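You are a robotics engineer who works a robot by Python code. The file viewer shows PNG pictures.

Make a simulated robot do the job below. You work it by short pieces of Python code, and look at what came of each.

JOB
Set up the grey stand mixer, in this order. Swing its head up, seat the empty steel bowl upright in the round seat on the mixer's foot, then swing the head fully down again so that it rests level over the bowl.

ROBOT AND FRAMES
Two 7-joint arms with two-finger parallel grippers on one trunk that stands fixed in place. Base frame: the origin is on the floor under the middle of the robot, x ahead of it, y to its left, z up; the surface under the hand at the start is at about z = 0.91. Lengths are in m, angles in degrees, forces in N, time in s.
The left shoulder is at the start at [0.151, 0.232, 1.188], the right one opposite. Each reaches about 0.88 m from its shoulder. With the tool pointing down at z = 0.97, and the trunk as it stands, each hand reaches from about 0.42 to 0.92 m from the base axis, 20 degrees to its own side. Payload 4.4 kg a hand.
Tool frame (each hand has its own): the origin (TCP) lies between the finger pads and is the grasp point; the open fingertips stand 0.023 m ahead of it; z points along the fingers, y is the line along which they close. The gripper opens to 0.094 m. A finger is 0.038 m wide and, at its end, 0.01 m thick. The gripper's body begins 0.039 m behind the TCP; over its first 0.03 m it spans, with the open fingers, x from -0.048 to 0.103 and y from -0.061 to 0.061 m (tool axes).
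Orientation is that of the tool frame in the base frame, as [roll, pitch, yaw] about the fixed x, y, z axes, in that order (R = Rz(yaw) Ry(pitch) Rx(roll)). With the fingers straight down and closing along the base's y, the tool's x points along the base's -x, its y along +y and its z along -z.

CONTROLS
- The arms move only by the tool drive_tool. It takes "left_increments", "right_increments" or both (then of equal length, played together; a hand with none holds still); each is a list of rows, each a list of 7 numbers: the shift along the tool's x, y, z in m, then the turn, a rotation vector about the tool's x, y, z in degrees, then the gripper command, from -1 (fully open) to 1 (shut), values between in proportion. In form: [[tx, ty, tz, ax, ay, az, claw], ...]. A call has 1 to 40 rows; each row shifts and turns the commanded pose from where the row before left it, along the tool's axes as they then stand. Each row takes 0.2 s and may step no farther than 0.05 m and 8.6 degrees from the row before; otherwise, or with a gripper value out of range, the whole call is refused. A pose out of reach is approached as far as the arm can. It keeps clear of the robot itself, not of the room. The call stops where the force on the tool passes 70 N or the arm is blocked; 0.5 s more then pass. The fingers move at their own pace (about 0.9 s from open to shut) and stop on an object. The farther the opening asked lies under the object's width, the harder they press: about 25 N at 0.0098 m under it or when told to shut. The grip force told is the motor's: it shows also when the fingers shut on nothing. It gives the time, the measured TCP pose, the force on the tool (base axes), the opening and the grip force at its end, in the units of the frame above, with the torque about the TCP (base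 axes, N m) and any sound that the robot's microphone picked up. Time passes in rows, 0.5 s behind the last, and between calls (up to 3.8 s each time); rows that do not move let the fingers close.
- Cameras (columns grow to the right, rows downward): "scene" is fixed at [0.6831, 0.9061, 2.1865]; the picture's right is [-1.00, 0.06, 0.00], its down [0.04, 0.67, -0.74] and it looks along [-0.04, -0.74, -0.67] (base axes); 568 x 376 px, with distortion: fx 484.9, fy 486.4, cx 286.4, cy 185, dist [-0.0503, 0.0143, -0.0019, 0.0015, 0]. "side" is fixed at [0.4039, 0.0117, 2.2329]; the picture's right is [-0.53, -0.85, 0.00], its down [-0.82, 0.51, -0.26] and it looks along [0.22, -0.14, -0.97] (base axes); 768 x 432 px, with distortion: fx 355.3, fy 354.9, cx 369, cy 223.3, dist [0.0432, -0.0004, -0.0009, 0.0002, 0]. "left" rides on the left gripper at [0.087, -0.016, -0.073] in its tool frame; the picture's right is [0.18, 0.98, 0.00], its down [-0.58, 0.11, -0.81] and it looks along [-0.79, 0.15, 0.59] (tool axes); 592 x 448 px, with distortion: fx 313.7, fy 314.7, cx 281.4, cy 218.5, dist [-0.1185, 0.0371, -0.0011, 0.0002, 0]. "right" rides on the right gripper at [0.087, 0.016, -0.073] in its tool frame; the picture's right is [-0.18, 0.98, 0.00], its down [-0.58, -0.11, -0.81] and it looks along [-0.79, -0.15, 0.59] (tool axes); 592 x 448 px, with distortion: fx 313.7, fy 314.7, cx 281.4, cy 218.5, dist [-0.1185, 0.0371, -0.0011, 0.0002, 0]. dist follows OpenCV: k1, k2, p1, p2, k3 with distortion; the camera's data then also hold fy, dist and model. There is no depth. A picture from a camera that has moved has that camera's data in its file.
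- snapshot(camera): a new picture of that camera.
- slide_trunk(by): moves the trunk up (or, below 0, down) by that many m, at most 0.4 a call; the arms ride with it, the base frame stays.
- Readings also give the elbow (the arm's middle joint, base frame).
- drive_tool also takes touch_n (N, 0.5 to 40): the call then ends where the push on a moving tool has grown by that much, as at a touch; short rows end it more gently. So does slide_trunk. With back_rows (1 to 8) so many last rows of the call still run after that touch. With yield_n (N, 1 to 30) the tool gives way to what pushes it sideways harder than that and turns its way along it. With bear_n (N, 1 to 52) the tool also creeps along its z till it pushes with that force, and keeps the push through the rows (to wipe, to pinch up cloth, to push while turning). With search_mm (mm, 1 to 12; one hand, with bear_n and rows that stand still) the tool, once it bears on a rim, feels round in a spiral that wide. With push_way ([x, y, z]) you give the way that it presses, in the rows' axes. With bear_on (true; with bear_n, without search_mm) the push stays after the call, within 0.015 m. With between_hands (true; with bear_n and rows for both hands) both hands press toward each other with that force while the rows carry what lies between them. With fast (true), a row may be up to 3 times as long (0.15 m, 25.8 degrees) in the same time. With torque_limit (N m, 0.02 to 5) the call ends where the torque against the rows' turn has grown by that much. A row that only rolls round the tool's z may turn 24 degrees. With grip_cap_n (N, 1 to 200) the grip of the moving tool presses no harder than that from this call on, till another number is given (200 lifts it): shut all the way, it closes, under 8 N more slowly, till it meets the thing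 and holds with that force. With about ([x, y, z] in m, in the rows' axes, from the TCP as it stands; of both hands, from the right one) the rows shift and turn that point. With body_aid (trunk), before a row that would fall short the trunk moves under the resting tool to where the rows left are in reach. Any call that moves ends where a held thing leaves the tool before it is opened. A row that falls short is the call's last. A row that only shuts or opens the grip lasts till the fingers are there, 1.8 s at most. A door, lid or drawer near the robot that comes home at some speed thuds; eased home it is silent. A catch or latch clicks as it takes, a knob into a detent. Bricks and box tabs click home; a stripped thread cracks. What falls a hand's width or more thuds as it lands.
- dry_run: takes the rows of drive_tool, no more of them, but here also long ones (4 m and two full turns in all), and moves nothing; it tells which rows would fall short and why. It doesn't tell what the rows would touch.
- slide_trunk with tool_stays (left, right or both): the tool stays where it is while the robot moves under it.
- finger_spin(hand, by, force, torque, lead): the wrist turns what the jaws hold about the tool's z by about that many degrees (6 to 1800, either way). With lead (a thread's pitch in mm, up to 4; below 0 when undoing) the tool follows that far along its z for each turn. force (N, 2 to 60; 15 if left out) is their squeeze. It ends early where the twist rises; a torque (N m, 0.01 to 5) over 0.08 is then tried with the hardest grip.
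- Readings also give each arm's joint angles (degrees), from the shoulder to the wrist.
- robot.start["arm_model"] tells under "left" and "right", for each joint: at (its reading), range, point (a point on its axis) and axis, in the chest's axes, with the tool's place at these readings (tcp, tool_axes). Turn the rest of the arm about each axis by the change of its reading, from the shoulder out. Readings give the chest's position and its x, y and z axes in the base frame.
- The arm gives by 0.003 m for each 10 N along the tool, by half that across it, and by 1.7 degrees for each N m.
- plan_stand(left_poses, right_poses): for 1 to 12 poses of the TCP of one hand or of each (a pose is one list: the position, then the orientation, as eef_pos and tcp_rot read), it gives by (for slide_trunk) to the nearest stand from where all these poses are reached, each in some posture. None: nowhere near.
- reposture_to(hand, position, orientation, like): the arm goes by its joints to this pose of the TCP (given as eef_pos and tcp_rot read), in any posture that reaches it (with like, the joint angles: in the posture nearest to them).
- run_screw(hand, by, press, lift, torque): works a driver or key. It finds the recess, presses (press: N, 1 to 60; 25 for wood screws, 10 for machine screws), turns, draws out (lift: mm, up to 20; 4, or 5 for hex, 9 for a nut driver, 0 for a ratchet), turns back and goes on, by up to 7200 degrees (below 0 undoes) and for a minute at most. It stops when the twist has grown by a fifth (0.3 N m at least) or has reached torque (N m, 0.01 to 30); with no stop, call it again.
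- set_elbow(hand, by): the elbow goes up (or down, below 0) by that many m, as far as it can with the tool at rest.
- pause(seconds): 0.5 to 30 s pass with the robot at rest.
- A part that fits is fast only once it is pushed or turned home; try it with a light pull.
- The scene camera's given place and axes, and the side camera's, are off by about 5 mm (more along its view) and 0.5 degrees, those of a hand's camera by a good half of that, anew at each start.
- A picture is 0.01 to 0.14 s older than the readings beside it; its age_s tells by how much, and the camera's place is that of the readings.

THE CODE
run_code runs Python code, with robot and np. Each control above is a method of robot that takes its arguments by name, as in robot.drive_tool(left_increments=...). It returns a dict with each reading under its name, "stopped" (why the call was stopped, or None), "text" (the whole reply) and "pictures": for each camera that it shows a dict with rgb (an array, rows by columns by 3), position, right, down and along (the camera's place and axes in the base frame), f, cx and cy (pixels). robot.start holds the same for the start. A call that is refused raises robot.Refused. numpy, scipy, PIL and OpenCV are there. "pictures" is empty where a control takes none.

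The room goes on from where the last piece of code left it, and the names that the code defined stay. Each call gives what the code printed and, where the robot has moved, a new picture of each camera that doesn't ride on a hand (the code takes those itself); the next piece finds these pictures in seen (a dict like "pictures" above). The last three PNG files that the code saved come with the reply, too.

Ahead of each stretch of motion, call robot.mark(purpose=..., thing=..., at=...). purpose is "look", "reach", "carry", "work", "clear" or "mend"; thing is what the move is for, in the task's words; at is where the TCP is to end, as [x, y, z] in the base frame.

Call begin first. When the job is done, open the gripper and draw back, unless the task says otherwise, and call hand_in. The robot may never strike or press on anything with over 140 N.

Request:
begin()

```text
The code runs in /workdir/runs/start0.
time: 0.0
left_eef_pos: [0.5251, 0.069, 1.4881]
left_tcp_rot: [-180.0, 0.0, 179.9]
left_force: [-0.7, -0.6, 0.8]
left_wrist_torque: [-0.02, -0.02, 0.01]
left_grip_width: 0.0939
left_finger_force: 0.0
left_joint angles: [159.9, 52.9, -89.6, 73.0, -42.0, 115.2, -117.9]
left_elbow: [0.3631, 0.3259, 1.481]
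right_eef_pos: [0.5455, -0.2438, 1.1642]
right_tcp_rot: [180.0, 0.1, -180.0]
right_force: [-0.4, 0.6, 0.4]
right_wrist_torque: [-0.02, 0.0, 0.0]
right_grip_width: 0.094
right_finger_force: 0.1
right_joint angles: [88.3, 76.1, -39.2, 119.1, -74.0, 109.6, -112.8]
right_elbow: [0.3928, -0.5294, 1.2003]
trunk travel left (down, up): [-0.166, 0.222]
chest position: [0.1114, 0.0005, 1.1577]
chest axes: [[0.949, 0.0, -0.3152], [0.0, 1.0, 0.0], [0.3152, 0.0, 0.949]]
at 0 s; pictures: scene, side
```

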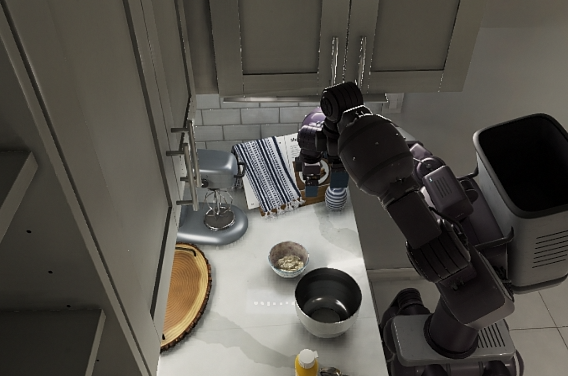

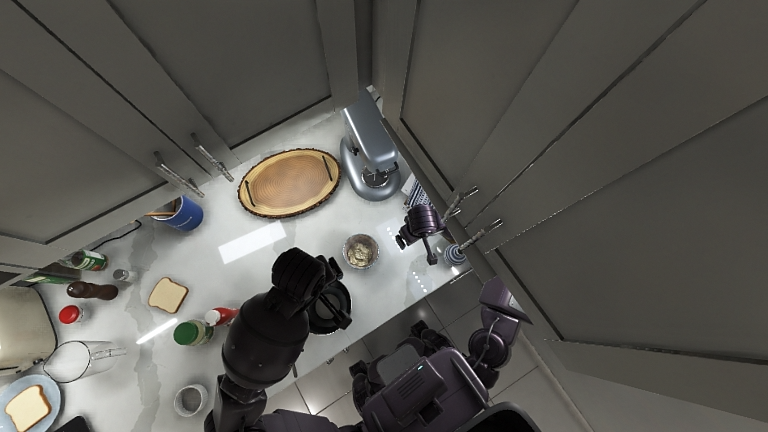

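```python
from PIL import Image
import cv2
print(robot.start.keys())
print(robot.start['arm_model'])
P={}
for c in ['scene','side','left','right']:
    r=robot.snapshot(camera=c)
    p=r['pictures'][c]; P[c]=p
    print(c,{k:v for k,v in p.items() if k!='rgb'})
def up(p,name,box=None,s=3):
    im=Image.fromarray(p['rgb'])
    if box: im=im.crop(box)
    im=im.resize((int(im.width*s),int(im.height*s)),Image.BICUBIC); im.save(name)
up(P['scene'],'a.png',(160,100,400,376),4)
up(P['side'],'b.png',(270,70,500,350),4)
up(P['right'],'c.png',None,2)
up(P['left'],'d0.png',None,2)
```

```text
dict_keys(['stopped', 'text', 'time', 'left_eef_pos', 'left_tcp_rot', 'left_force', 'left_wrist_torque', 'left_grip_width', 'left_finger_force', 'left_joint angles', 'left_elbow', 'right_eef_pos', 'right_tcp_rot', 'right_force', 'right_wrist_torque', 'right_grip_width', 'right_finger_force', 'right_joint angles', 'right_elbow', 'trunk travel left (down, up)', 'chest position', 'chest axes', 'pictures', 'arm_model'])
{'left': {'at': [159.91, 52.94, -89.63, 73.03, -42.04, 115.16, -117.87], 'range': [[-66.0, 170.0], [-23.0, 147.0], [-147.0, 147.0], [2.0, 144.0], [-164.0, 164.0], [-115.0, 115.0], [-172.0, 172.0]], 'point': [[0.02, 0.1708, 0.0], [0.0275, 0.2323, 0.0405], [0.0588, 0.2697, 0.1417], [0.138, 0.3272, 0.3868], [0.1743, 0.2575, 0.4709], [0.2371, 0.0695, 0.5971], [0.2545, 0.0695, 0.5449]], 'axis': [[0.0, -0.9553, -0.2955], [-0.9392, -0.1015, 0.3281], [-0.2787, -0.333, -0.9008], [0.9404, 0.0955, -0.3263], [-0.2675, 0.8001, -0.537], [0.8389, 0.4676, 0.2787], [-0.3153, 0.0001, 0.949]], 'slides': [False, False, False, False, False, False, False], 'tcp': [0.2882, 0.0694, 0.4433], 'tool_axes': [[-0.949, 0.0, -0.3153], [0.0, 1.0, -0.0001], [0.3153, -0.0001, -0.949]]}, 'right': {'at': [88.34, 76.12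, -39.18, 119.13, -73.96, 109.56, -112.76], 'range': [[-66.0, 170.0], [-23.0, 147.0], [-147.0, 147.0], [2.0, 144.0], [-164.0, 164.0], [-115.0, 115.0], [-172.0, 172.0]], 'point': [[0.02, -0.1708, 0.0], [0.0418, -0.2385, 0.0203], [0.0998, -0.3309, 0.0471], [0.2528, -0.5296, 0.1296], [0.3024, -0.448, 0.1939], [0.359, -0.2439, 0.2956], [0.3764, -0.2439, 0.2434]], 'axis': [[0.0, -0.9553, 0.2955], [-0.0289, -0.2954, -0.9549], [0.5158, -0.8227, 0.2389], [-0.6455, -0.1899, 0.7398], [0.2409, 0.8686, 0.4331], [-0.875, 0.3875, -0.2904], [0.3151, 0.0004, -0.9491]], 'slides': [False, False, False, False, False, False, False], 'tcp': [0.4101, -0.2438, 0.1419], 'tool_axes': [[-0.9491, 0.0007, -0.3151], [0.0005, 1.0, 0.0006], [0.3151, 0.0004, -0.9491]]}}
scene {'position': array([0.6831, 0.9061, 2.1865]), 'right': array([-0.9982,  0.06  ,  0.    ]), 'down': array([ 0.0404,  0.6712, -0.7401]), 'along': array([-0.0444, -0.7388, -0.6725]), 'f': 484.9, 'cx': 286.4, 'cy': 185.0, 'fy': 486.4, 'dist': array([-0.0503,  0.0143, -0.0019,  0.0015,  0.    ]), 'model': 'radial', 'age_s': 0.075}
side {'position': array([0.4039, 0.0117, 2.2329]), 'right': array([-0.5281, -0.8492,  0.    ]), 'down': array([-0.8196,  0.5097, -0.2617]), 'along': array([ 0.2222, -0.1382, -0.9652]), 'f': 355.3, 'cx': 369.0, 'cy': 223.3, 'fy': 354.9, 'dist': array([ 0.0432, -0.0004, -0.0009,  0.0002,  0.    ]), 'model': 'radial', 'age_s': 0.07}
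left {'position': array([0.4374, 0.0541, 1.5605]), 'right': array([-0.1829,  0.9831,  0.0011]), 'down': array([0.582 , 0.1074, 0.806 ]), 'along': array([ 0.7923,  0.1481, -0.5919]), 'f': 313.7, 'cx': 281.4, 'cy': 218.5, 'fy': 314.7, 'dist': array([-0.1185,  0.0371, -0.0011,  0.0002,  0.    ]), 'model': 'radial', 'age_s': 0.029}
right {'position': array([ 0.4578, -0.2266,  1.2371]), 'right': array([1.850e-01, 9.828e-01, 6.000e-04]), 'down': array([ 0.5803, -0.1096,  0.807 ]), 'along': array([ 0.7931, -0.1489, -0.5907]), 'f': 313.7, 'cx': 281.4, 'cy': 218.5, 'fy': 314.7, 'dist': array([-0.1185,  0.0371, -0.0011,  0.0002,  0.    ]), 'model': 'radial', 'age_s': 0.051}
at 0 s; pictures: b.png, c.png, d0.png
```

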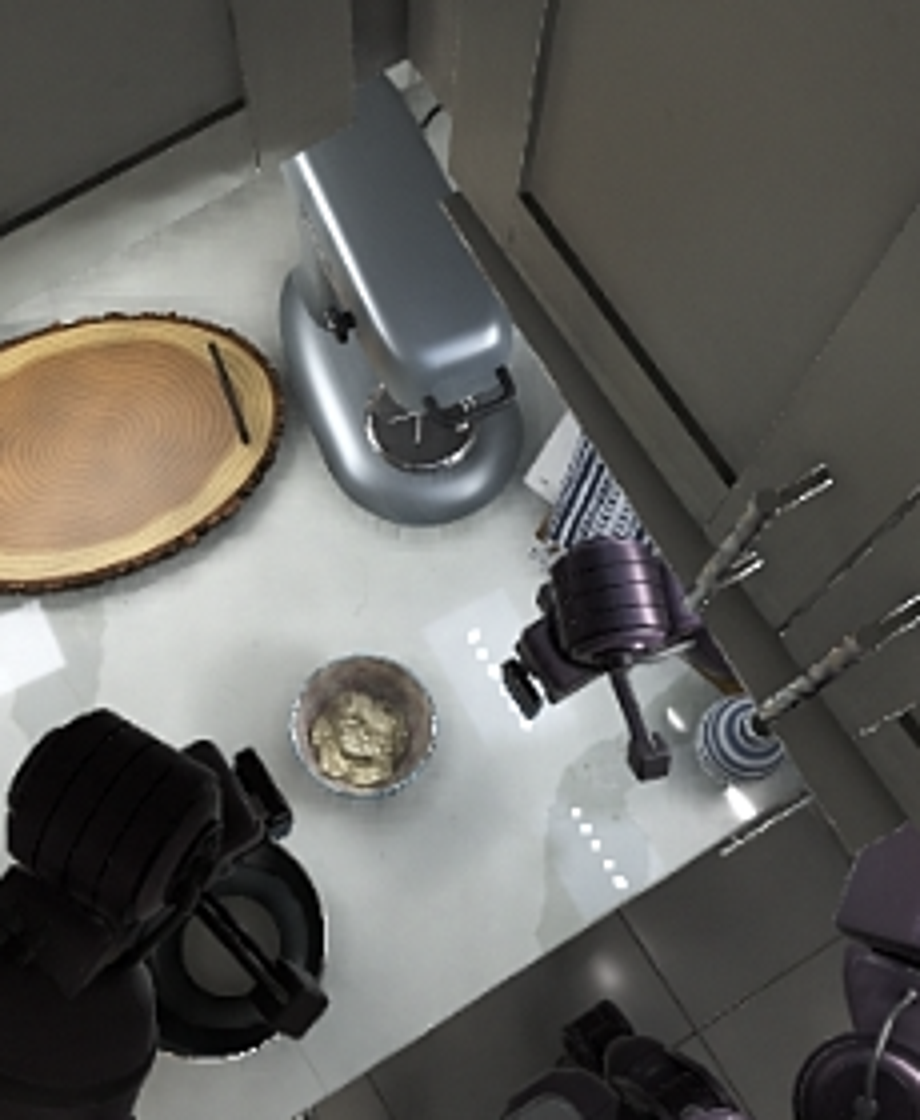

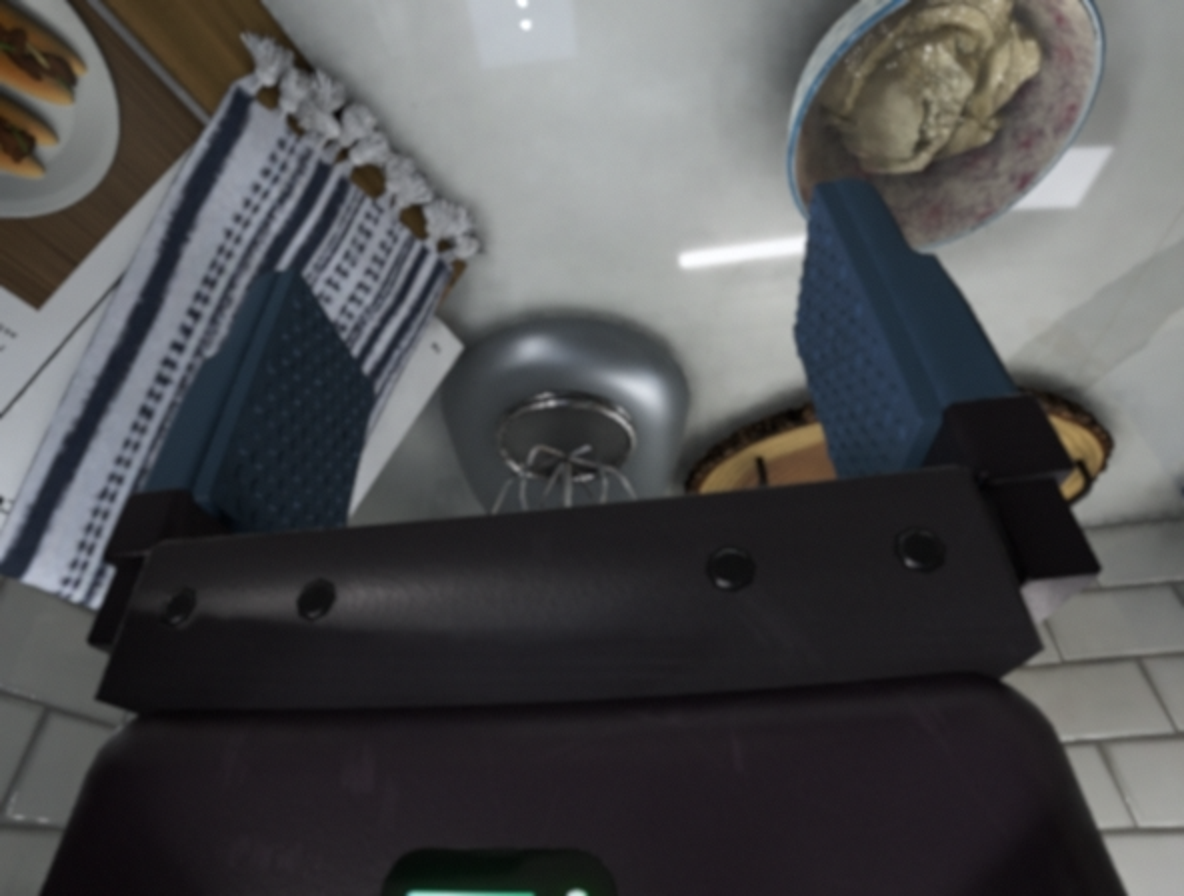

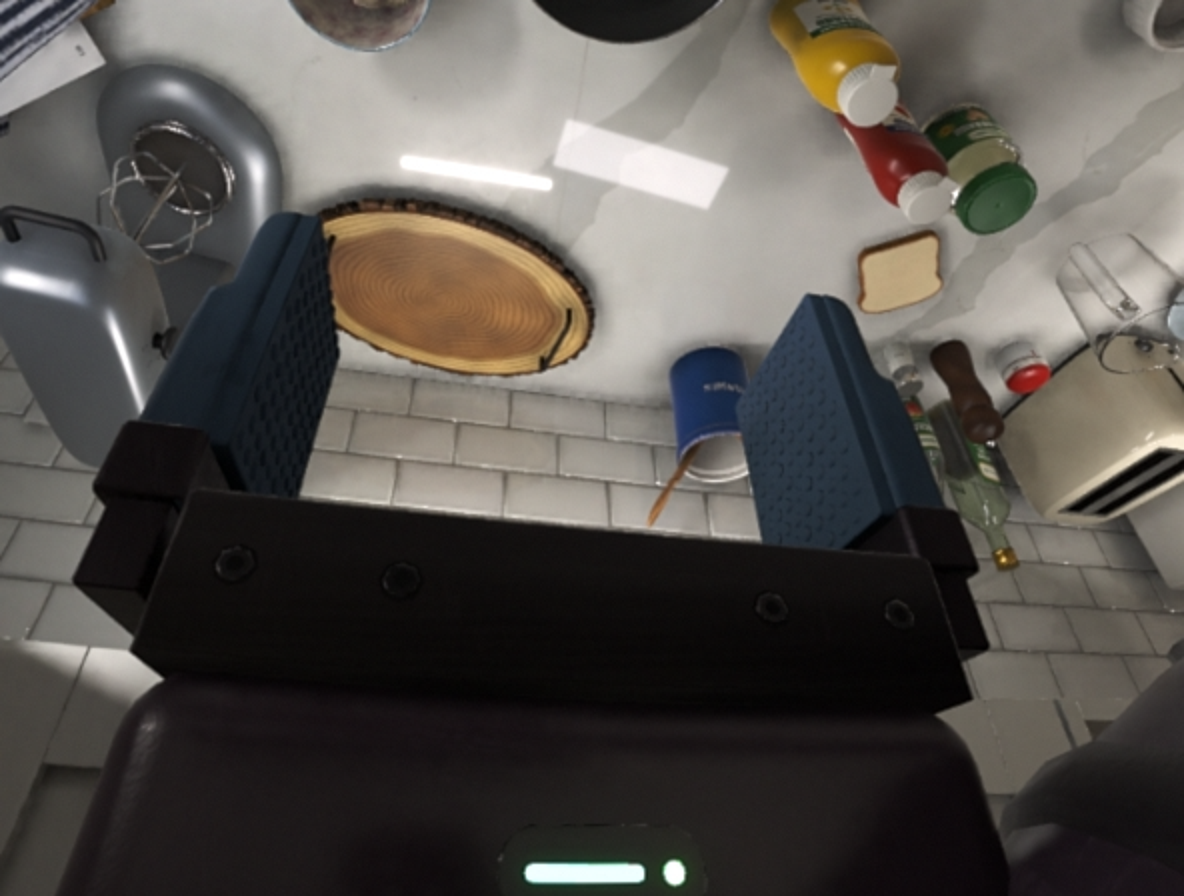

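```python
def up(p,name,box=None,s=3,grid=None,gamma=1.0):
    rgb=p['rgb']
    if gamma!=1: rgb=(255*(rgb/255.)**gamma).astype(np.uint8)
    im=Image.fromarray(rgb)
    if box is None: box=(0,0,im.width,im.height)
    im=im.crop(box)
    im=im.resize((int(im.width*s),int(im.height*s)),Image.BICUBIC)
    if grid:
        from PIL import ImageDraw
        d=ImageDraw.Draw(im)
        for x in range((box[0]//grid+1)*grid,box[2],grid):
            X=(x+0.5-box[0])*s; d.line([(X,0),(X,8)],fill=(255,255,0)); d.text((X+2,8),str(x),fill=(255,255,0))
            for y in range((box[1]//grid+1)*grid,box[3],grid):
                Y=(y+0.5-box[1])*s; d.ellipse([X-1,Y-1,X+1,Y+1],fill=(255,0,0))
        for y in range((box[1]//grid+1)*grid,box[3],grid):
            Y=(y+0.5-box[1])*s; d.line([(0,Y),(8,Y)],fill=(255,255,0)); d.text((10,Y-4),str(y),fill=(255,255,0))
    im.save(name)
up(P['scene'],'a.png',(165,130,275,255),9,10,0.7)
up(P['side'],'b.png',(320,80,430,210),9,10,0.8)
up(P['left'],'c.png',(0,20,160,250),5,10,0.7)
```

```text
at 0 s; pictures: a.png, b.png, c.png
```

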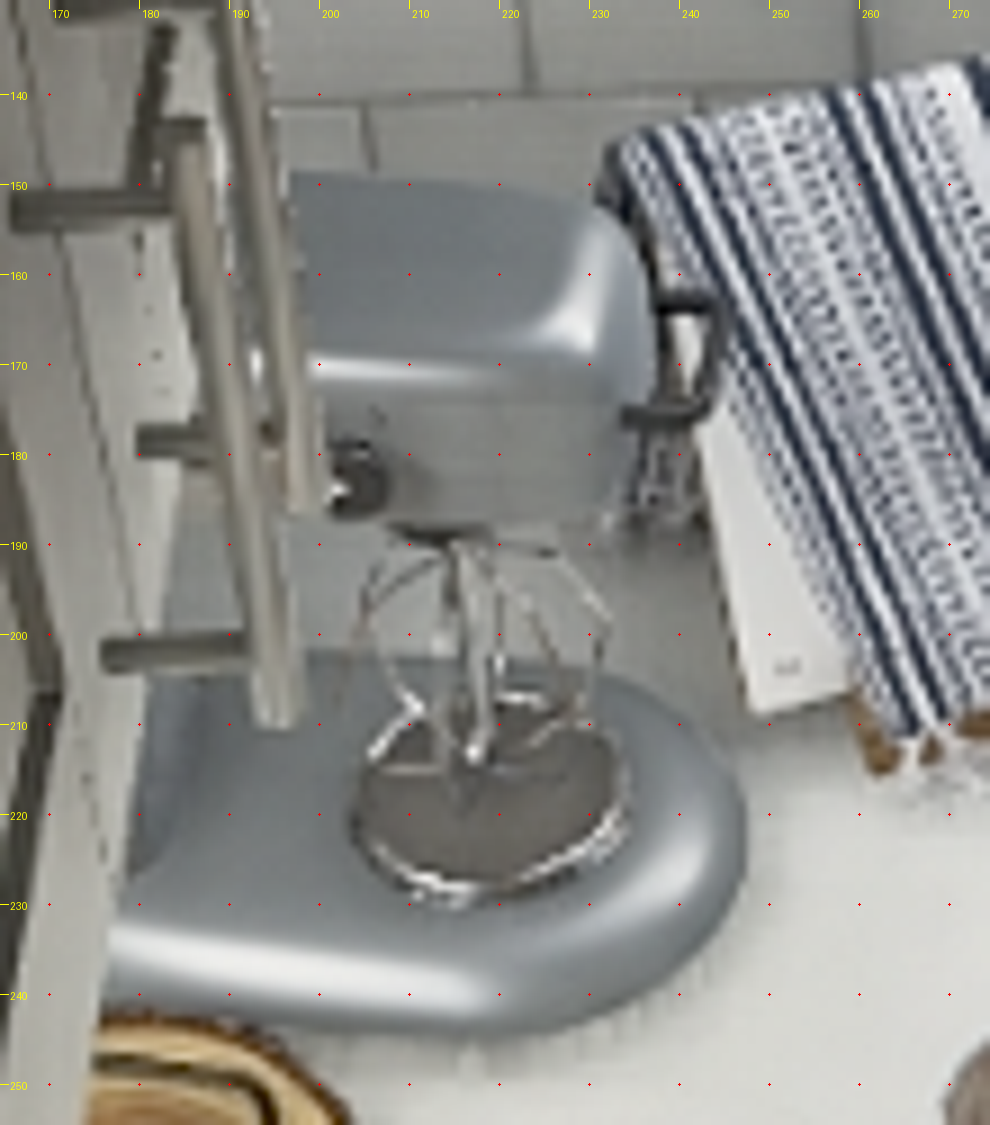

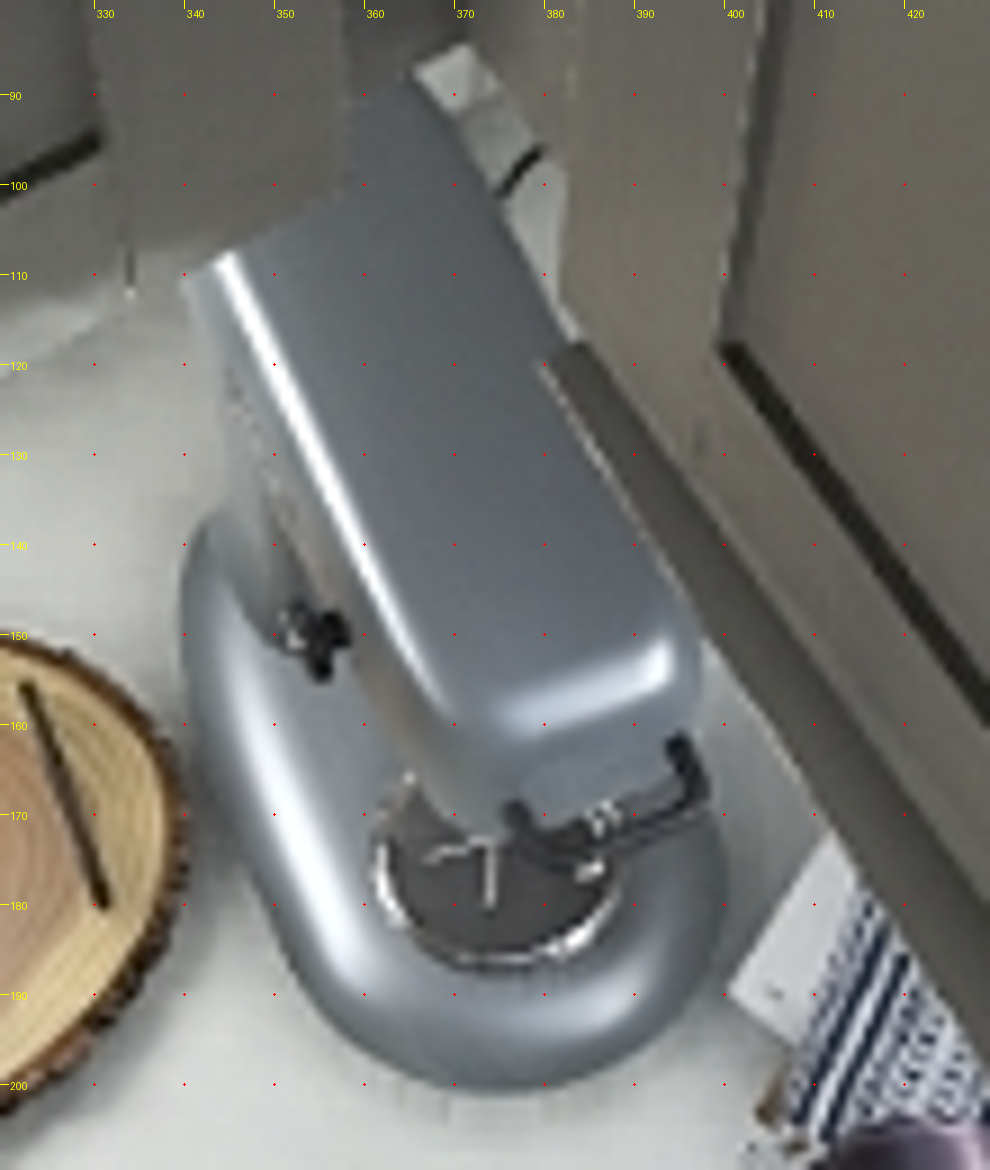

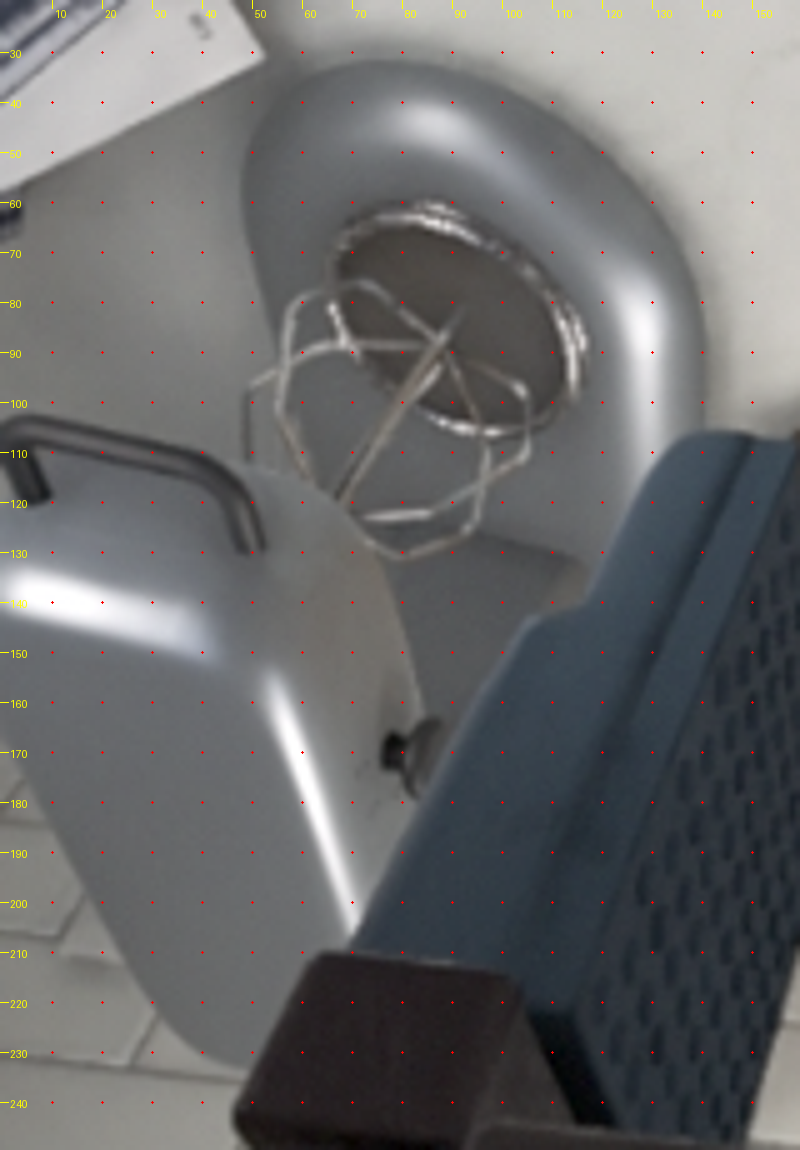

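```python
from scipy.spatial.transform import Rotation as Rot
from scipy.optimize import least_squares
np.set_printoptions(precision=4,suppress=True,linewidth=160)
def K(p): return np.array([[p['f'],0,p['cx']],[0,p['fy'],p['cy']],[0,0,1.]])
def Rc(p):
    R=np.array([p['right'],p['down'],p['along']]); u,s,vt=np.linalg.svd(R); return u@vt
def ray(p,uv):
    n=cv2.undistortPointsIter(np.array([[uv]],float),K(p),np.array(p['dist']),None,None,(3,100,1e-9))[0,0]
    d=Rc(p).T@np.array([n[0],n[1],1]); return np.array(p['position']),d/np.linalg.norm(d)
def proj(p,X):
    X=np.atleast_2d(np.array(X,float)); Xc=(X-np.array(p['position']))@Rc(p).T
    uv,_=cv2.projectPoints(Xc,np.zeros(3),np.zeros(3),K(p),np.array(p['dist'])); return uv[:,0,:]
def onz(p,uv,z):
    o,d=ray(p,uv); return o+d*(z-o[2])/d[2]
def onax(p,uv,ax,v):
    o,d=ray(p,uv); return o+d*(v-o[ax])/d[ax]
def tri(*obs):
    A=np.zeros((3,3));b=np.zeros(3)
    for p,uv in obs:
        o,d=ray(p,uv); M=np.eye(3)-np.outer(d,d); A+=M;b+=M@o
    X=np.linalg.solve(A,b)
    return X,[np.round(proj(p,X)[0]-uv,1).tolist() for p,uv in obs]
sc,sd,lf,rt=P['scene'],P['side'],P['left'],P['right']
print('seat',tri((sc,(218.7,217.7)),(sd,(375,175)),(lf,(90.5,83.5)),(rt,(283,220))))
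print('handle +y root',tri((sc,(234.3,175.5)),(sd,(376.7,169.3)),(lf,(50,129))))
print('handle -y root',tri((sc,(236.5,163)),(sd,(394.7,162)),(lf,(7.5,119.5))))
print('handle +y corner',tri((sc,(242.5,175.5)),(sd,(380,175.3)),(lf,(43,113))))
print('handle -y corner',tri((sc,(244.5,163.5)),(sd,(397.3,168)),(lf,(2,105))))
print('knob',tri((sc,(204.5,183)),(sd,(354,150)),(lf,(86,171))))
print('paper corner',tri((sc,(248,208.5)),(sd,(400.5,190)),(lf,(52.5,31)),(rt,(231.5,173))))
up(P['scene'],'a.png',(255,225,385,376),7,10,0.7)
up(P['side'],'b.png',(280,220,400,350),8,10,0.6)
up(P['scene'],'c.png',(150,0,500,250),3,20,0.7)
```

```text
seat (array([ 0.8521, -0.2952,  0.9466]), [[-0.3, 0.7], [0.2, 0.2], [-2.6, 0.3], [1.8, -0.3]])
handle +y root (array([ 0.7815, -0.2501,  1.1823]), [[-1.1, 0.3], [-0.5, 1.3], [-3.6, -0.0]])
handle -y root (array([ 0.775 , -0.314 ,  1.1791]), [[-0.8, 0.5], [-0.6, 0.9], [-4.1, -0.3]])
handle +y corner (array([ 0.7564, -0.2501,  1.1804]), [[-1.3, 0.4], [0.4, 1.8], [-2.5, 1.6]])
handle -y corner (array([ 0.7504, -0.3098,  1.179 ]), [[-1.3, 0.5], [-0.2, 1.6], [-4.2, 0.5]])
knob (array([ 0.8753, -0.2236,  1.1794]), [[-1.7, 0.3], [-0.2, 2.2], [-3.4, 1.0]])
paper corner (array([ 0.7507, -0.3482,  0.9337]), [[-0.7, 0.7], [0.0, 0.5], [-3.9, -1.5], [2.3, 0.6]])
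at 0 s; pictures: a.png, b.png, c.png
```

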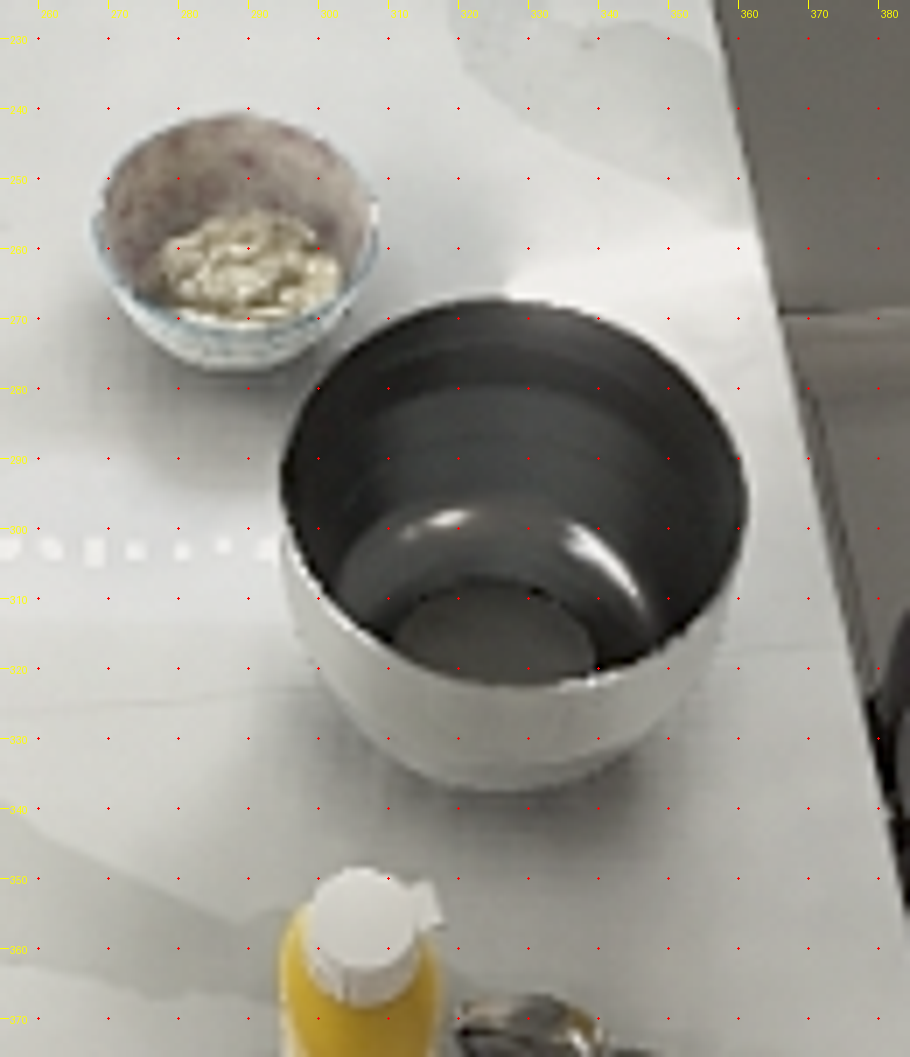

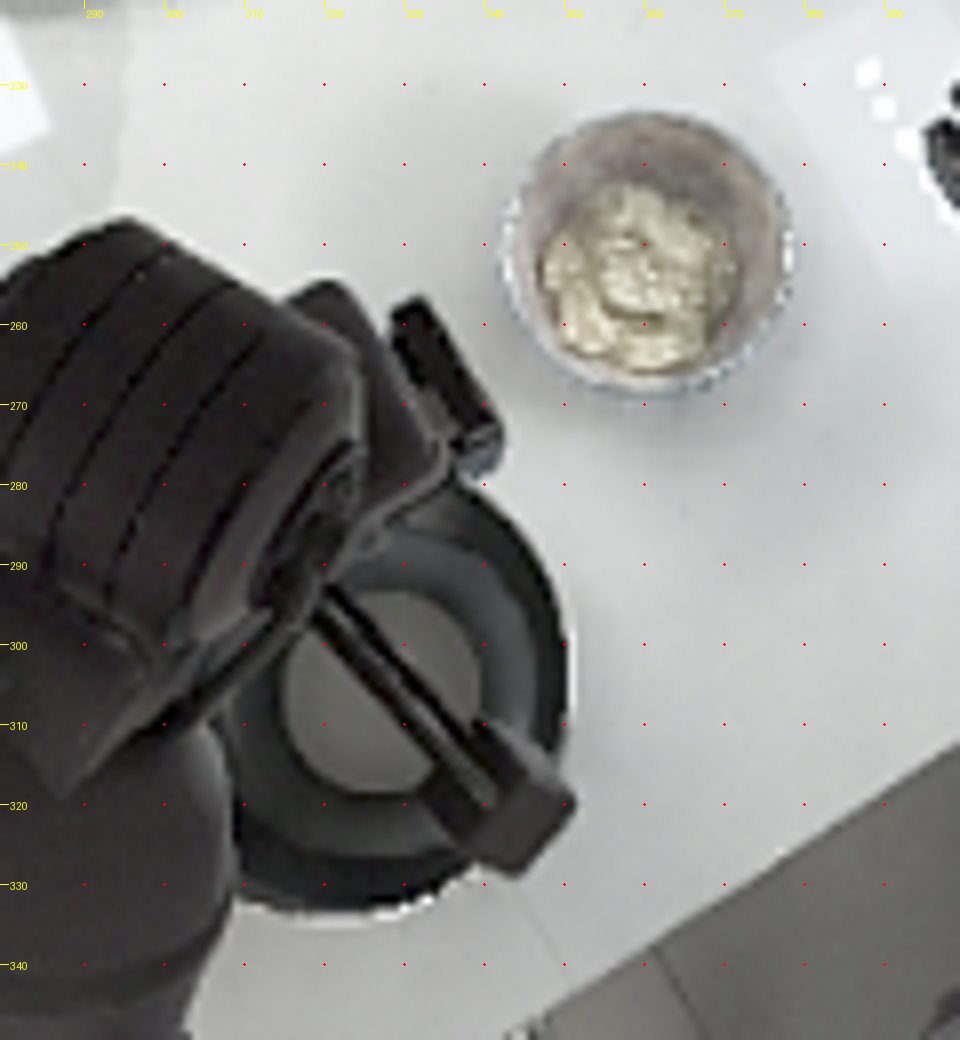

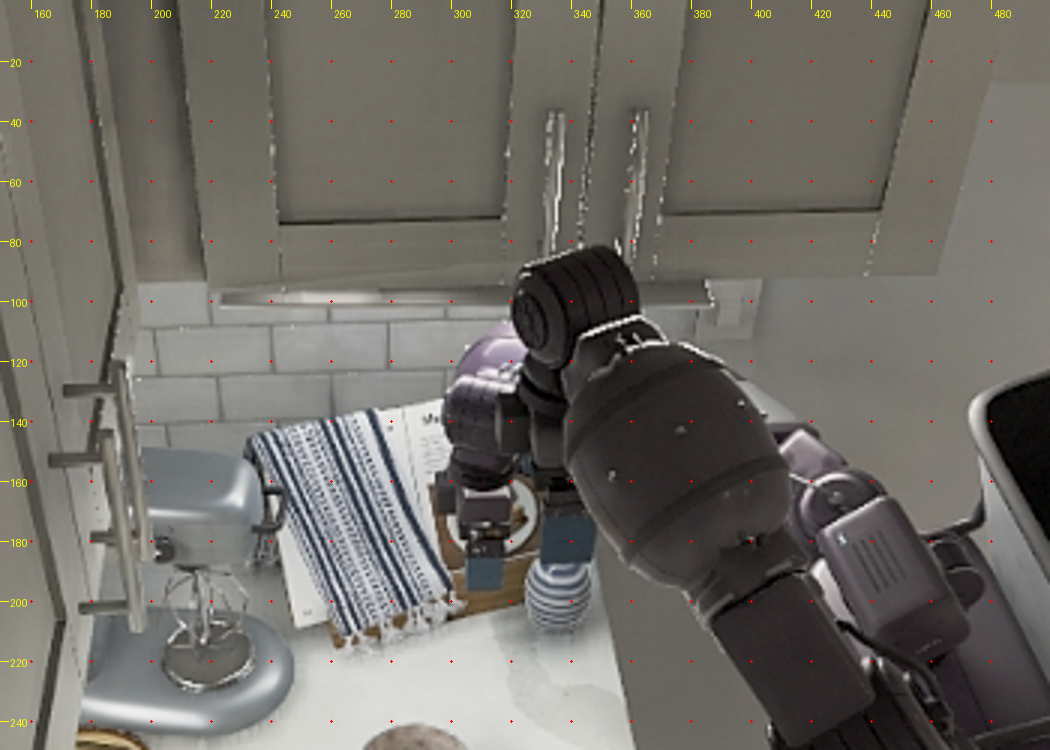

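```python
def fitcircle(obs,x0,fixz=None):
    def res(x):
        z=fixz if fixz is not None else x[3]
        out=[]
        for p,uvs in obs:
            for uv in uvs:
                X=onz(p,uv,z); out.append(np.hypot(X[0]-x[0],X[1]-x[1])-x[2])
        return np.array(out)
    r=least_squares(res,x0 if fixz is None else x0[:3]); return r.x,np.round(r.fun*1000,1)
def z2(box,s,pts): return [(box[0]+x/s-0.5,box[1]+y/s-0.5) for x,y in pts]
rim_sc=z2((255,225),7,[(500,297),(279,490),(748,500),(520,687),(330,370),(680,365),(330,610),(700,625),(400,318),(600,315)])
rim_sd=z2((280,220),8,[(575,690),(340,922),(240,903),(450,893),(470,492),(545,575)])
rim_lf=[(269,1.5),(310,21),(355,2.5),(290,17),(335,16)]
print(fitcircle([(sc,rim_sc),(sd,rim_sd),(lf,rim_lf)],[0.52,0.13,0.1,1.03]))
print(fitcircle([(sc,rim_sc),(sd,rim_sd)],[0.52,0.13,0.1,1.03]))
bot_sc=z2((255,225),7,[(395,645),(420,600),(490,577),(560,597),(597,660)])
bot_sd=z2((280,220),8,[(283,690),(380,792),(480,680),(390,590),(310,762)])
print(fitcircle([(sc,bot_sc),(sd,bot_sd)],[0.52,0.13,0.05,0.92]))
sm_sc=z2((255,225),7,[(92,225),(235,113),(380,225),(235,337)])
sm_sd=z2((280,220),8,[(502,255),(650,110),(795,255),(650,395)])
print('small',fitcircle([(sc,sm_sc),(sd,sm_sd)],[0.6,-0.1,0.05,0.98]))
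seat_sc=z2((165,130),9,[(350,815),(490,692),(632,790),(480,897)])
seat_sd=z2((320,80),9,[(372,870),(490,968),(615,900),(410,775)])
seat_lf=z2((0,20),5,[(327,280),(420,203),(587,350),(490,438),(530,262)])
print('seat',fitcircle([(sc,seat_sc),(sd,seat_sd),(lf,seat_lf)],[0.85,-0.3,0.05,0.95]))
print('light corner',tri((sc,(223,101.5)),(sd,(379.3,119.5))))
print('door panel corner',tri((sc,(242.7,73.8)),(sd,(400,118))))
up(P['side'],'b.png',(130,0,560,300),3,20,0.6)
```

```text
(array([0.5216, 0.1166, 0.0932, 1.0523]), array([ 0.3, -1.4,  2.3, -0.1, -3.7,  1.2,  0.4,  3.1, -1.5,  1.3,  1.1, -3.2, -2.6, -1.7, -0.2, -0.3,  0.1,  2.3, -1. ,  2.5,  1.2]))
(array([0.5204, 0.1155, 0.0927, 1.0503]), array([ 1.1,  0.2,  2. ,  0.3, -2.2,  1.3,  1.6,  2.9, -0.2,  1.7, -0.1, -3.2, -1.7, -2.5, -0.1, -1. ]))
(array([0.5213, 0.1141, 0.0437, 0.9184]), array([-2.5, -1.6, -1.3,  1.8,  2. ,  2.1, -2.6, -0.4,  3.4, -0.9]))
small (array([ 0.6201, -0.0878,  0.0656,  0.975 ]), array([-2.1, -0.5,  2.8,  0.7,  0.8,  1.8, -0.4, -3. ]))
seat (array([ 0.8499, -0.289 ,  0.0544,  0.9549]), array([-0.5,  3.9,  1.7, -1.5, -3. , -7.4,  0.7,  0.3, -5.3,  2.8,  5.1,  0.3,  2.8]))
light corner (array([ 0.7931, -0.261 ,  1.4503]), [[-0.9, -0.5], [0.3, 1.2]])
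door panel corner (array([ 0.7336, -0.2753,  1.5266]), [[-0.9, -0.6], [0.3, 1.3]])
at 0 s; pictures: b.png
```

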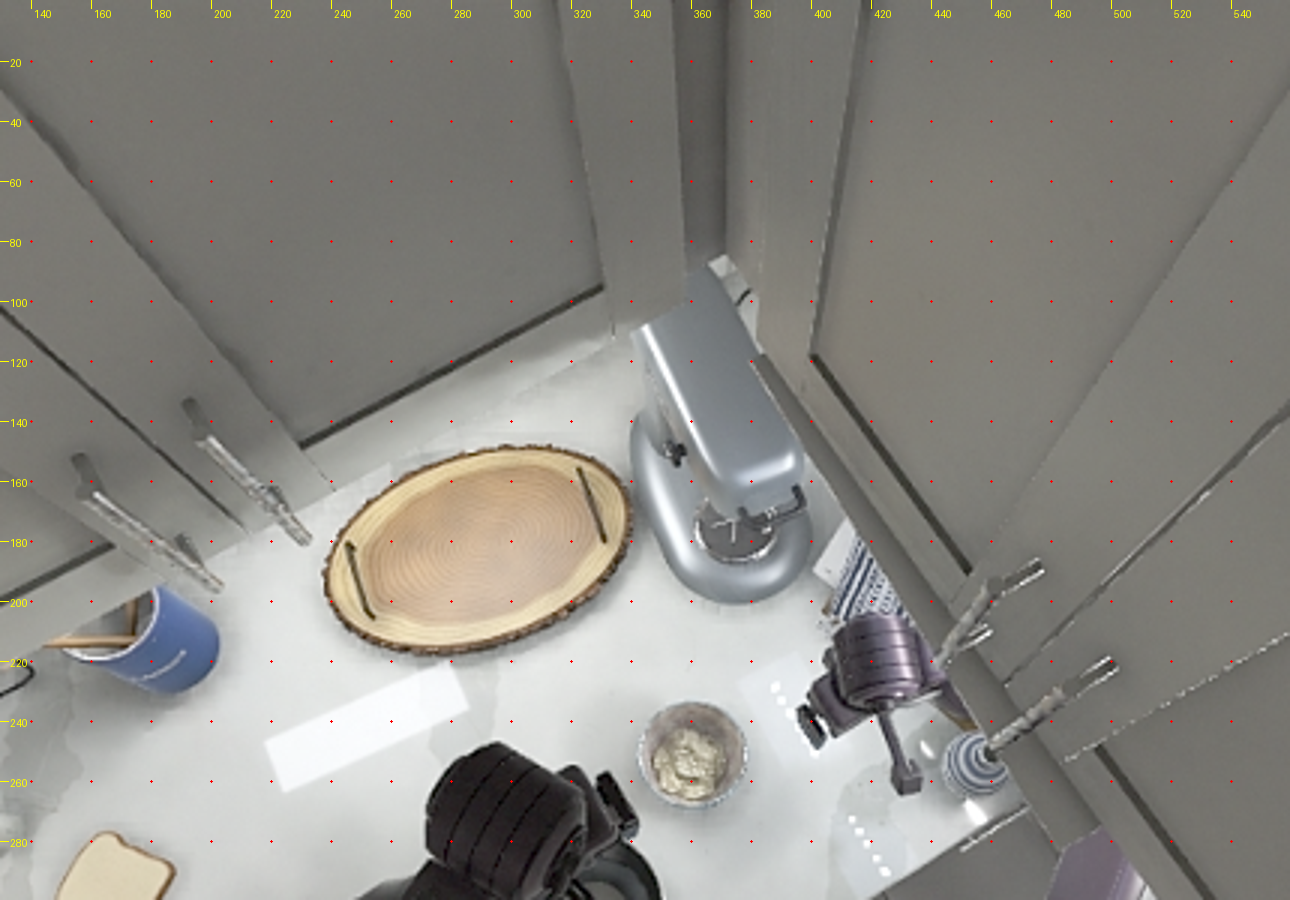

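```python
print('wall/floor',onz(sc,(368,269),0),onz(sc,(384,268),0))
print('vase',tri((sc,(335.5,198)),(sd,(455,255))))
print('book top corner', [onax(sc,(233,145),1,y) for y in(-0.45,-0.5,-0.55)])
print('hood', onax(sc,(223,101.5),1,-0.261), onax(sc,(387,102),1,-0.261), onax(sc,(219,95.5),1,-0.27), onax(sc,(462,91),1,-0.27))
print('rear cab', onz(sd,(333,112),1.46), onz(sd,(240,163),1.46), onz(sd,(371,84),1.46))
print('cab handle', tri((sc,(335,37)),(sd,(460,196))), tri((sc,(363,37)),(sd,(483,231))))
print('head rear',onz(lf,(45,232),1.22),onz(lf,(45,232),1.235))
def Rof(r): return Rot.from_euler('xyz',r,degrees=True)
state={'r':robot.start}
def pose(h='right',r=None):
    r=r or state['r']; return np.array(r[h+'_eef_pos'],float),Rof(r[h+'_tcp_rot'])
def rows_from(p0,R0,poses):
    rows=[]
    for p,R,g in poses:
        d=R0.inv().apply(np.array(p)-p0); a=(R0.inv()*R).as_rotvec(degrees=True)
        rows.append([*map(float,d),*map(float,a),float(g)]); p0,R0=np.array(p),R
    return rows
def axes(z,x):
    z=np.array(z,float);z/=np.linalg.norm(z);x=np.array(x,float);x-=z*(x@z);x/=np.linalg.norm(x)
    return Rot.from_matrix(np.array([x,np.cross(z,x),z]).T)
def slerp(R0,R1,t): return R0*Rot.from_rotvec((R0.inv()*R1).as_rotvec()*t)
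yaw=np.radians(-6); u=np.array([np.cos(yaw),np.sin(yaw),0]); v=np.array([-np.sin(yaw),np.cos(yaw),0]); Z=np.array([0,0,1.])
H=np.array([0.753,-0.28,1.18])
p0,R0=pose()
Rg=axes(u,v)
pre=H-0.08*u
N=16
poses=[(p0+(pre-p0)*t,slerp(R0,Rg,t),-1+t*1.0) for t in np.arange(1,N+1)/N]
d=robot.dry_run(right_increments=rows_from(p0,R0,poses)); print(d)
```

```text
wall/floor [ 0.1211 -0.7658  0.    ] [ 0.0293 -0.767   0.    ]
vase (array([ 0.4284, -0.3739,  0.9483]), [[-1.0, -0.3], [0.3, 1.0]])
book top corner [array([ 0.7887, -0.45  ,  1.1506]), array([ 0.7926, -0.5   ,  1.1125]), array([ 0.7965, -0.55  ,  1.0743])]
hood [ 0.7907 -0.261   1.4484] [ 0.324  -0.261   1.4288] [ 0.801  -0.27    1.4626] [ 0.106  -0.27    1.4525]
rear cab [ 0.8685 -0.1734  1.46  ] [0.8661 0.0806 1.46  ] [ 0.8861 -0.294   1.46  ]
cab handle (array([ 0.4949, -0.2323,  1.6452]), [[-0.9, -0.3], [0.3, 1.4]]) (array([ 0.4238, -0.2291,  1.6445]), [[-0.7, -0.2], [0.3, 1.0]])
head rear [ 1.0299 -0.3362  1.22  ] [ 1.0038 -0.319   1.235 ]
{'stopped': None, 'text': 'right hand would fall short: row 15, 16 (row 15: joint 5 at its end (1 is at the shoulder); short by 0.005 m and 4.0 degrees; another posture of the arm reaches the last pose; with body_aid the robot looks for a place from which the rows are in reach)', 'right hand would fall short': 'row 15, 16 (row 15: joint 5 at its end (1 is at the shoulder); short by 0.005 m and 4.0 degrees; another posture of the arm reaches the last pose; with body_aid the robot looks for a place from which the rows are in reach)', 'pictures': {}}
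at 0 s; pictures: scene, side
```

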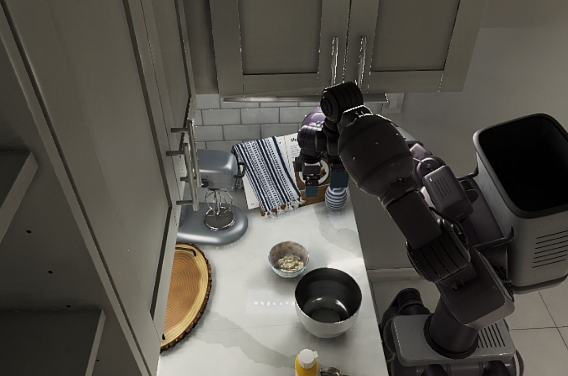

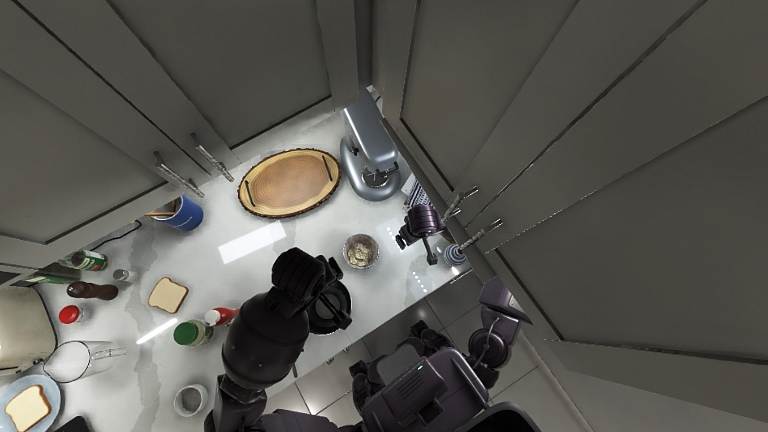

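```python
AM=robot.start['arm_model']
def fk(h,q,r=None):
    r=r or state['r']; m=AM[h]
    Cp=np.array(r['chest position']); CA=np.array(r['chest axes']).T
    R=np.eye(3);t=np.zeros(3);pts=[]
    for i in range(7):
        pt=np.array(m['point'][i]);ax=np.array(m['axis'][i]);ax=ax/np.linalg.norm(ax)
        pts.append(Cp+CA@(R@pt+t))
        Ri=Rot.from_rotvec(ax*np.radians(q[i]-m['at'][i])).as_matrix()
        t=t+R@(pt-Ri@pt);R=R@Ri
    TA=np.array(m['tool_axes'])
    return Cp+CA@(R@np.array(m['tcp'])+t),CA@R@TA.T,np.array(pts)
q0=np.array(robot.start['right_joint angles'])
print(fk('right',q0))
def ik(h,q,p,R,r=None,w=0.02):
    rg=np.array(AM[h]['range']); q=np.clip(q,rg[:,0]+.01,rg[:,1]-.01); Rm=R.as_matrix()
    def f(x):
        a,b,_=fk(h,x,r); return np.r_[(a-p)*10,Rot.from_matrix(b@Rm.T).as_rotvec()*2,w*np.radians(x-q)]
    s=least_squares(f,q,bounds=(rg[:,0],rg[:,1])); return s.x,np.linalg.norm(s.fun[:6])
def follow(h,q,poses,show=1):
    for i,(p,R,g) in enumerate(poses):
        q,e=ik(h,q,np.array(p),R)
        if i%show==show-1 or i==len(poses)-1: print(i,np.round(q),round(e,3),'elb',fk(h,q)[2][3])
    return q
```

```text
(array([ 0.5455, -0.2435,  1.1627]), array([[-1.    ,  0.0006, -0.0009],
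       [ 0.0006,  1.    , -0.0004],
       [ 0.0009, -0.0004, -1.    ]]), array([[ 0.1304, -0.1703,  1.1514],
       [ 0.1575, -0.238 ,  1.1638],
       [ 0.221 , -0.3304,  1.1709],
       [ 0.3922, -0.5291,  1.2008],
       [ 0.4596, -0.4475,  1.2461],
       [ 0.5456, -0.2434,  1.3247],
       [ 0.5456, -0.2435,  1.2697]]))
at 0 s; pictures: none, as the robot has not moved
```

```python
hinge=H+0.27*u-0.05*Z
def arc(a,hinge,H=H): return hinge+Rot.from_rotvec(v*np.radians(a)).apply(H-hinge)
for sgn in (1,-1):
    Rg=axes(u,sgn*v)
    poses=[(p0+(pre-p0)*t,slerp(R0,Rg,t),0) for t in np.arange(1,N+1)/N]
    poses+=[(H-0.04*u,Rg,0),(H-0.01*u,Rg,0)]
    poses+=[(arc(a,hinge)-0.01*u,Rg,0) for a in range(5,66,5)]
    print(sgn); follow('right',q0,poses,2)
    print(robot.dry_run(right_increments=rows_from(p0,R0,poses))['text'])
```

```text
1
1 [  84.   80.  -35.  121.  -79.   98. -107.] 0.0 elb [ 0.3683 -0.5469  1.1997]
3 [  79.   84.  -31.  123.  -85.   87. -100.] 0.0 elb [ 0.3442 -0.5622  1.1977]
5 [ 73.  87. -28. 126. -93.  75. -90.] 0.0 elb [ 0.3227 -0.574   1.1953]
7 [  68.   88.  -26.  129. -106.   66.  -77.] 0.0 elb [ 0.3086 -0.5812  1.1885]
9 [  62.   86.  -23.  131. -122.   62.  -60.] 0.0 elb [ 0.3073 -0.5829  1.1686]
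11 [  58.   80.  -20.  132. -141.   64.  -45.] 0.0 elb [ 0.3191 -0.5764  1.1301]
13 [  55.   72.  -19.  132. -160.   69.  -34.] 0.0 elb [ 0.338  -0.559   1.0826]
15 [  76.   83.  -46.  130. -164.   72.   -7.] 0.275 elb [ 0.346  -0.5627  1.179 ]
17 [  82.   79.  -53.  117. -164.   64.   -9.] 0.292 elb [ 0.3748 -0.5441  1.1808]
19 [  91.   80.  -59.  114. -164.   63.   -7.] 0.153 elb [ 0.3801 -0.5369  1.2119]
21 [ 100.   79.  -66.  109. -164.   60.   -6.] 0.031 elb [ 0.3879 -0.526   1.2379]
23 [ 104.   77.  -65.  102. -161.   57.  -10.] 0.0 elb [ 0.4022 -0.5113  1.2482]
25 [ 108.   73.  -66.   92. -157.   53.  -16.] 0.0 elb [ 0.4205 -0.4907  1.2585]
27 [ 111.   68.  -67.   80. -154.   48.  -22.] 0.0 elb [ 0.4417 -0.4633  1.2677]
29 [ 114.   61.  -68.   66. -150.   41.  -28.] 0.0 elb [ 0.4652 -0.4264  1.2761]
30 [ 116.   57.  -69.   57. -147.   38.  -32.] 0.0 elb [ 0.4775 -0.4026  1.2799]
right hand would fall short: row 15, 16, 17, 18 (row 15: joint 5 at its end (1 is at the shoulder); short by 0.005 m and 4.0 degrees; another posture of the arm reaches the last pose; with body_aid the robot looks for a place from which the rows are in reach)
-1
1 [  91.   75.  -42.  121.  -85.  113. -122.] 0.0 elb [ 0.401  -0.5209  1.2073]
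3 [  93.   75.  -45.  123.  -97.  114. -131.] 0.0 elb [ 0.4049 -0.5168  1.2127]
5 [  95.   75.  -49.  126. -109.  112. -141.] 0.0 elb [ 0.4039 -0.5169  1.2173]
7 [  95.   76.  -53.  129. -122.  109. -150.] 0.0 elb [ 0.3987 -0.5208  1.2203]
9 [  95.   78.  -57.  131. -135.  103. -158.] 0.0 elb [ 0.3897 -0.5281  1.2211]
11 [  93.   81.  -60.  133. -149.   95. -165.] 0.0 elb [ 0.3773 -0.5378  1.2197]
13 [  91.   83.  -64.  133. -163.   85. -171.] 0.0 elb [ 0.3625 -0.5484  1.2169]
15 [ 106.   88.  -82.  131. -164.   72. -172.] 0.293 elb [ 0.3442 -0.5493  1.2632]
17 [ 111.   82.  -88.  118. -164.   64. -172.] 0.305 elb [ 0.3737 -0.5279  1.2693]
19 [ 117.   82.  -92.  115. -164.   61. -172.] 0.167 elb [ 0.3714 -0.5222  1.2893]
21 [ 123.   81.  -96.  109. -164.   57. -172.] 0.045 elb [ 0.3741 -0.5122  1.3076]
23 [ 130.   78. -102.  102. -161.   52. -172.] 0.0 elb [ 0.38   -0.4937  1.3333]
25 [ 137.   73. -110.   92. -157.   45. -172.] 0.0 elb [ 0.3897 -0.4662  1.3605]
27 [ 141.   67. -117.   80. -152.   37. -172.] 0.0 elb [ 0.4056 -0.4311  1.38  ]
29 [ 143.   59. -125.   65. -145.   28. -172.] 0.0 elb [ 0.4285 -0.3856  1.3899]
30 [ 143.   54. -131.   57. -139.   22. -172.] 0.0 elb [ 0.4428 -0.3562  1.39  ]
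right hand would fall short: row 15, 16 (row 15: joint 5 at its end (1 is at the shoulder); short by 0.007 m and 5.0 degrees; another posture of the arm reaches the last pose; with body_aid the robot looks for a place from which the rows are in reach)
at 0 s; pictures: scene, side
```

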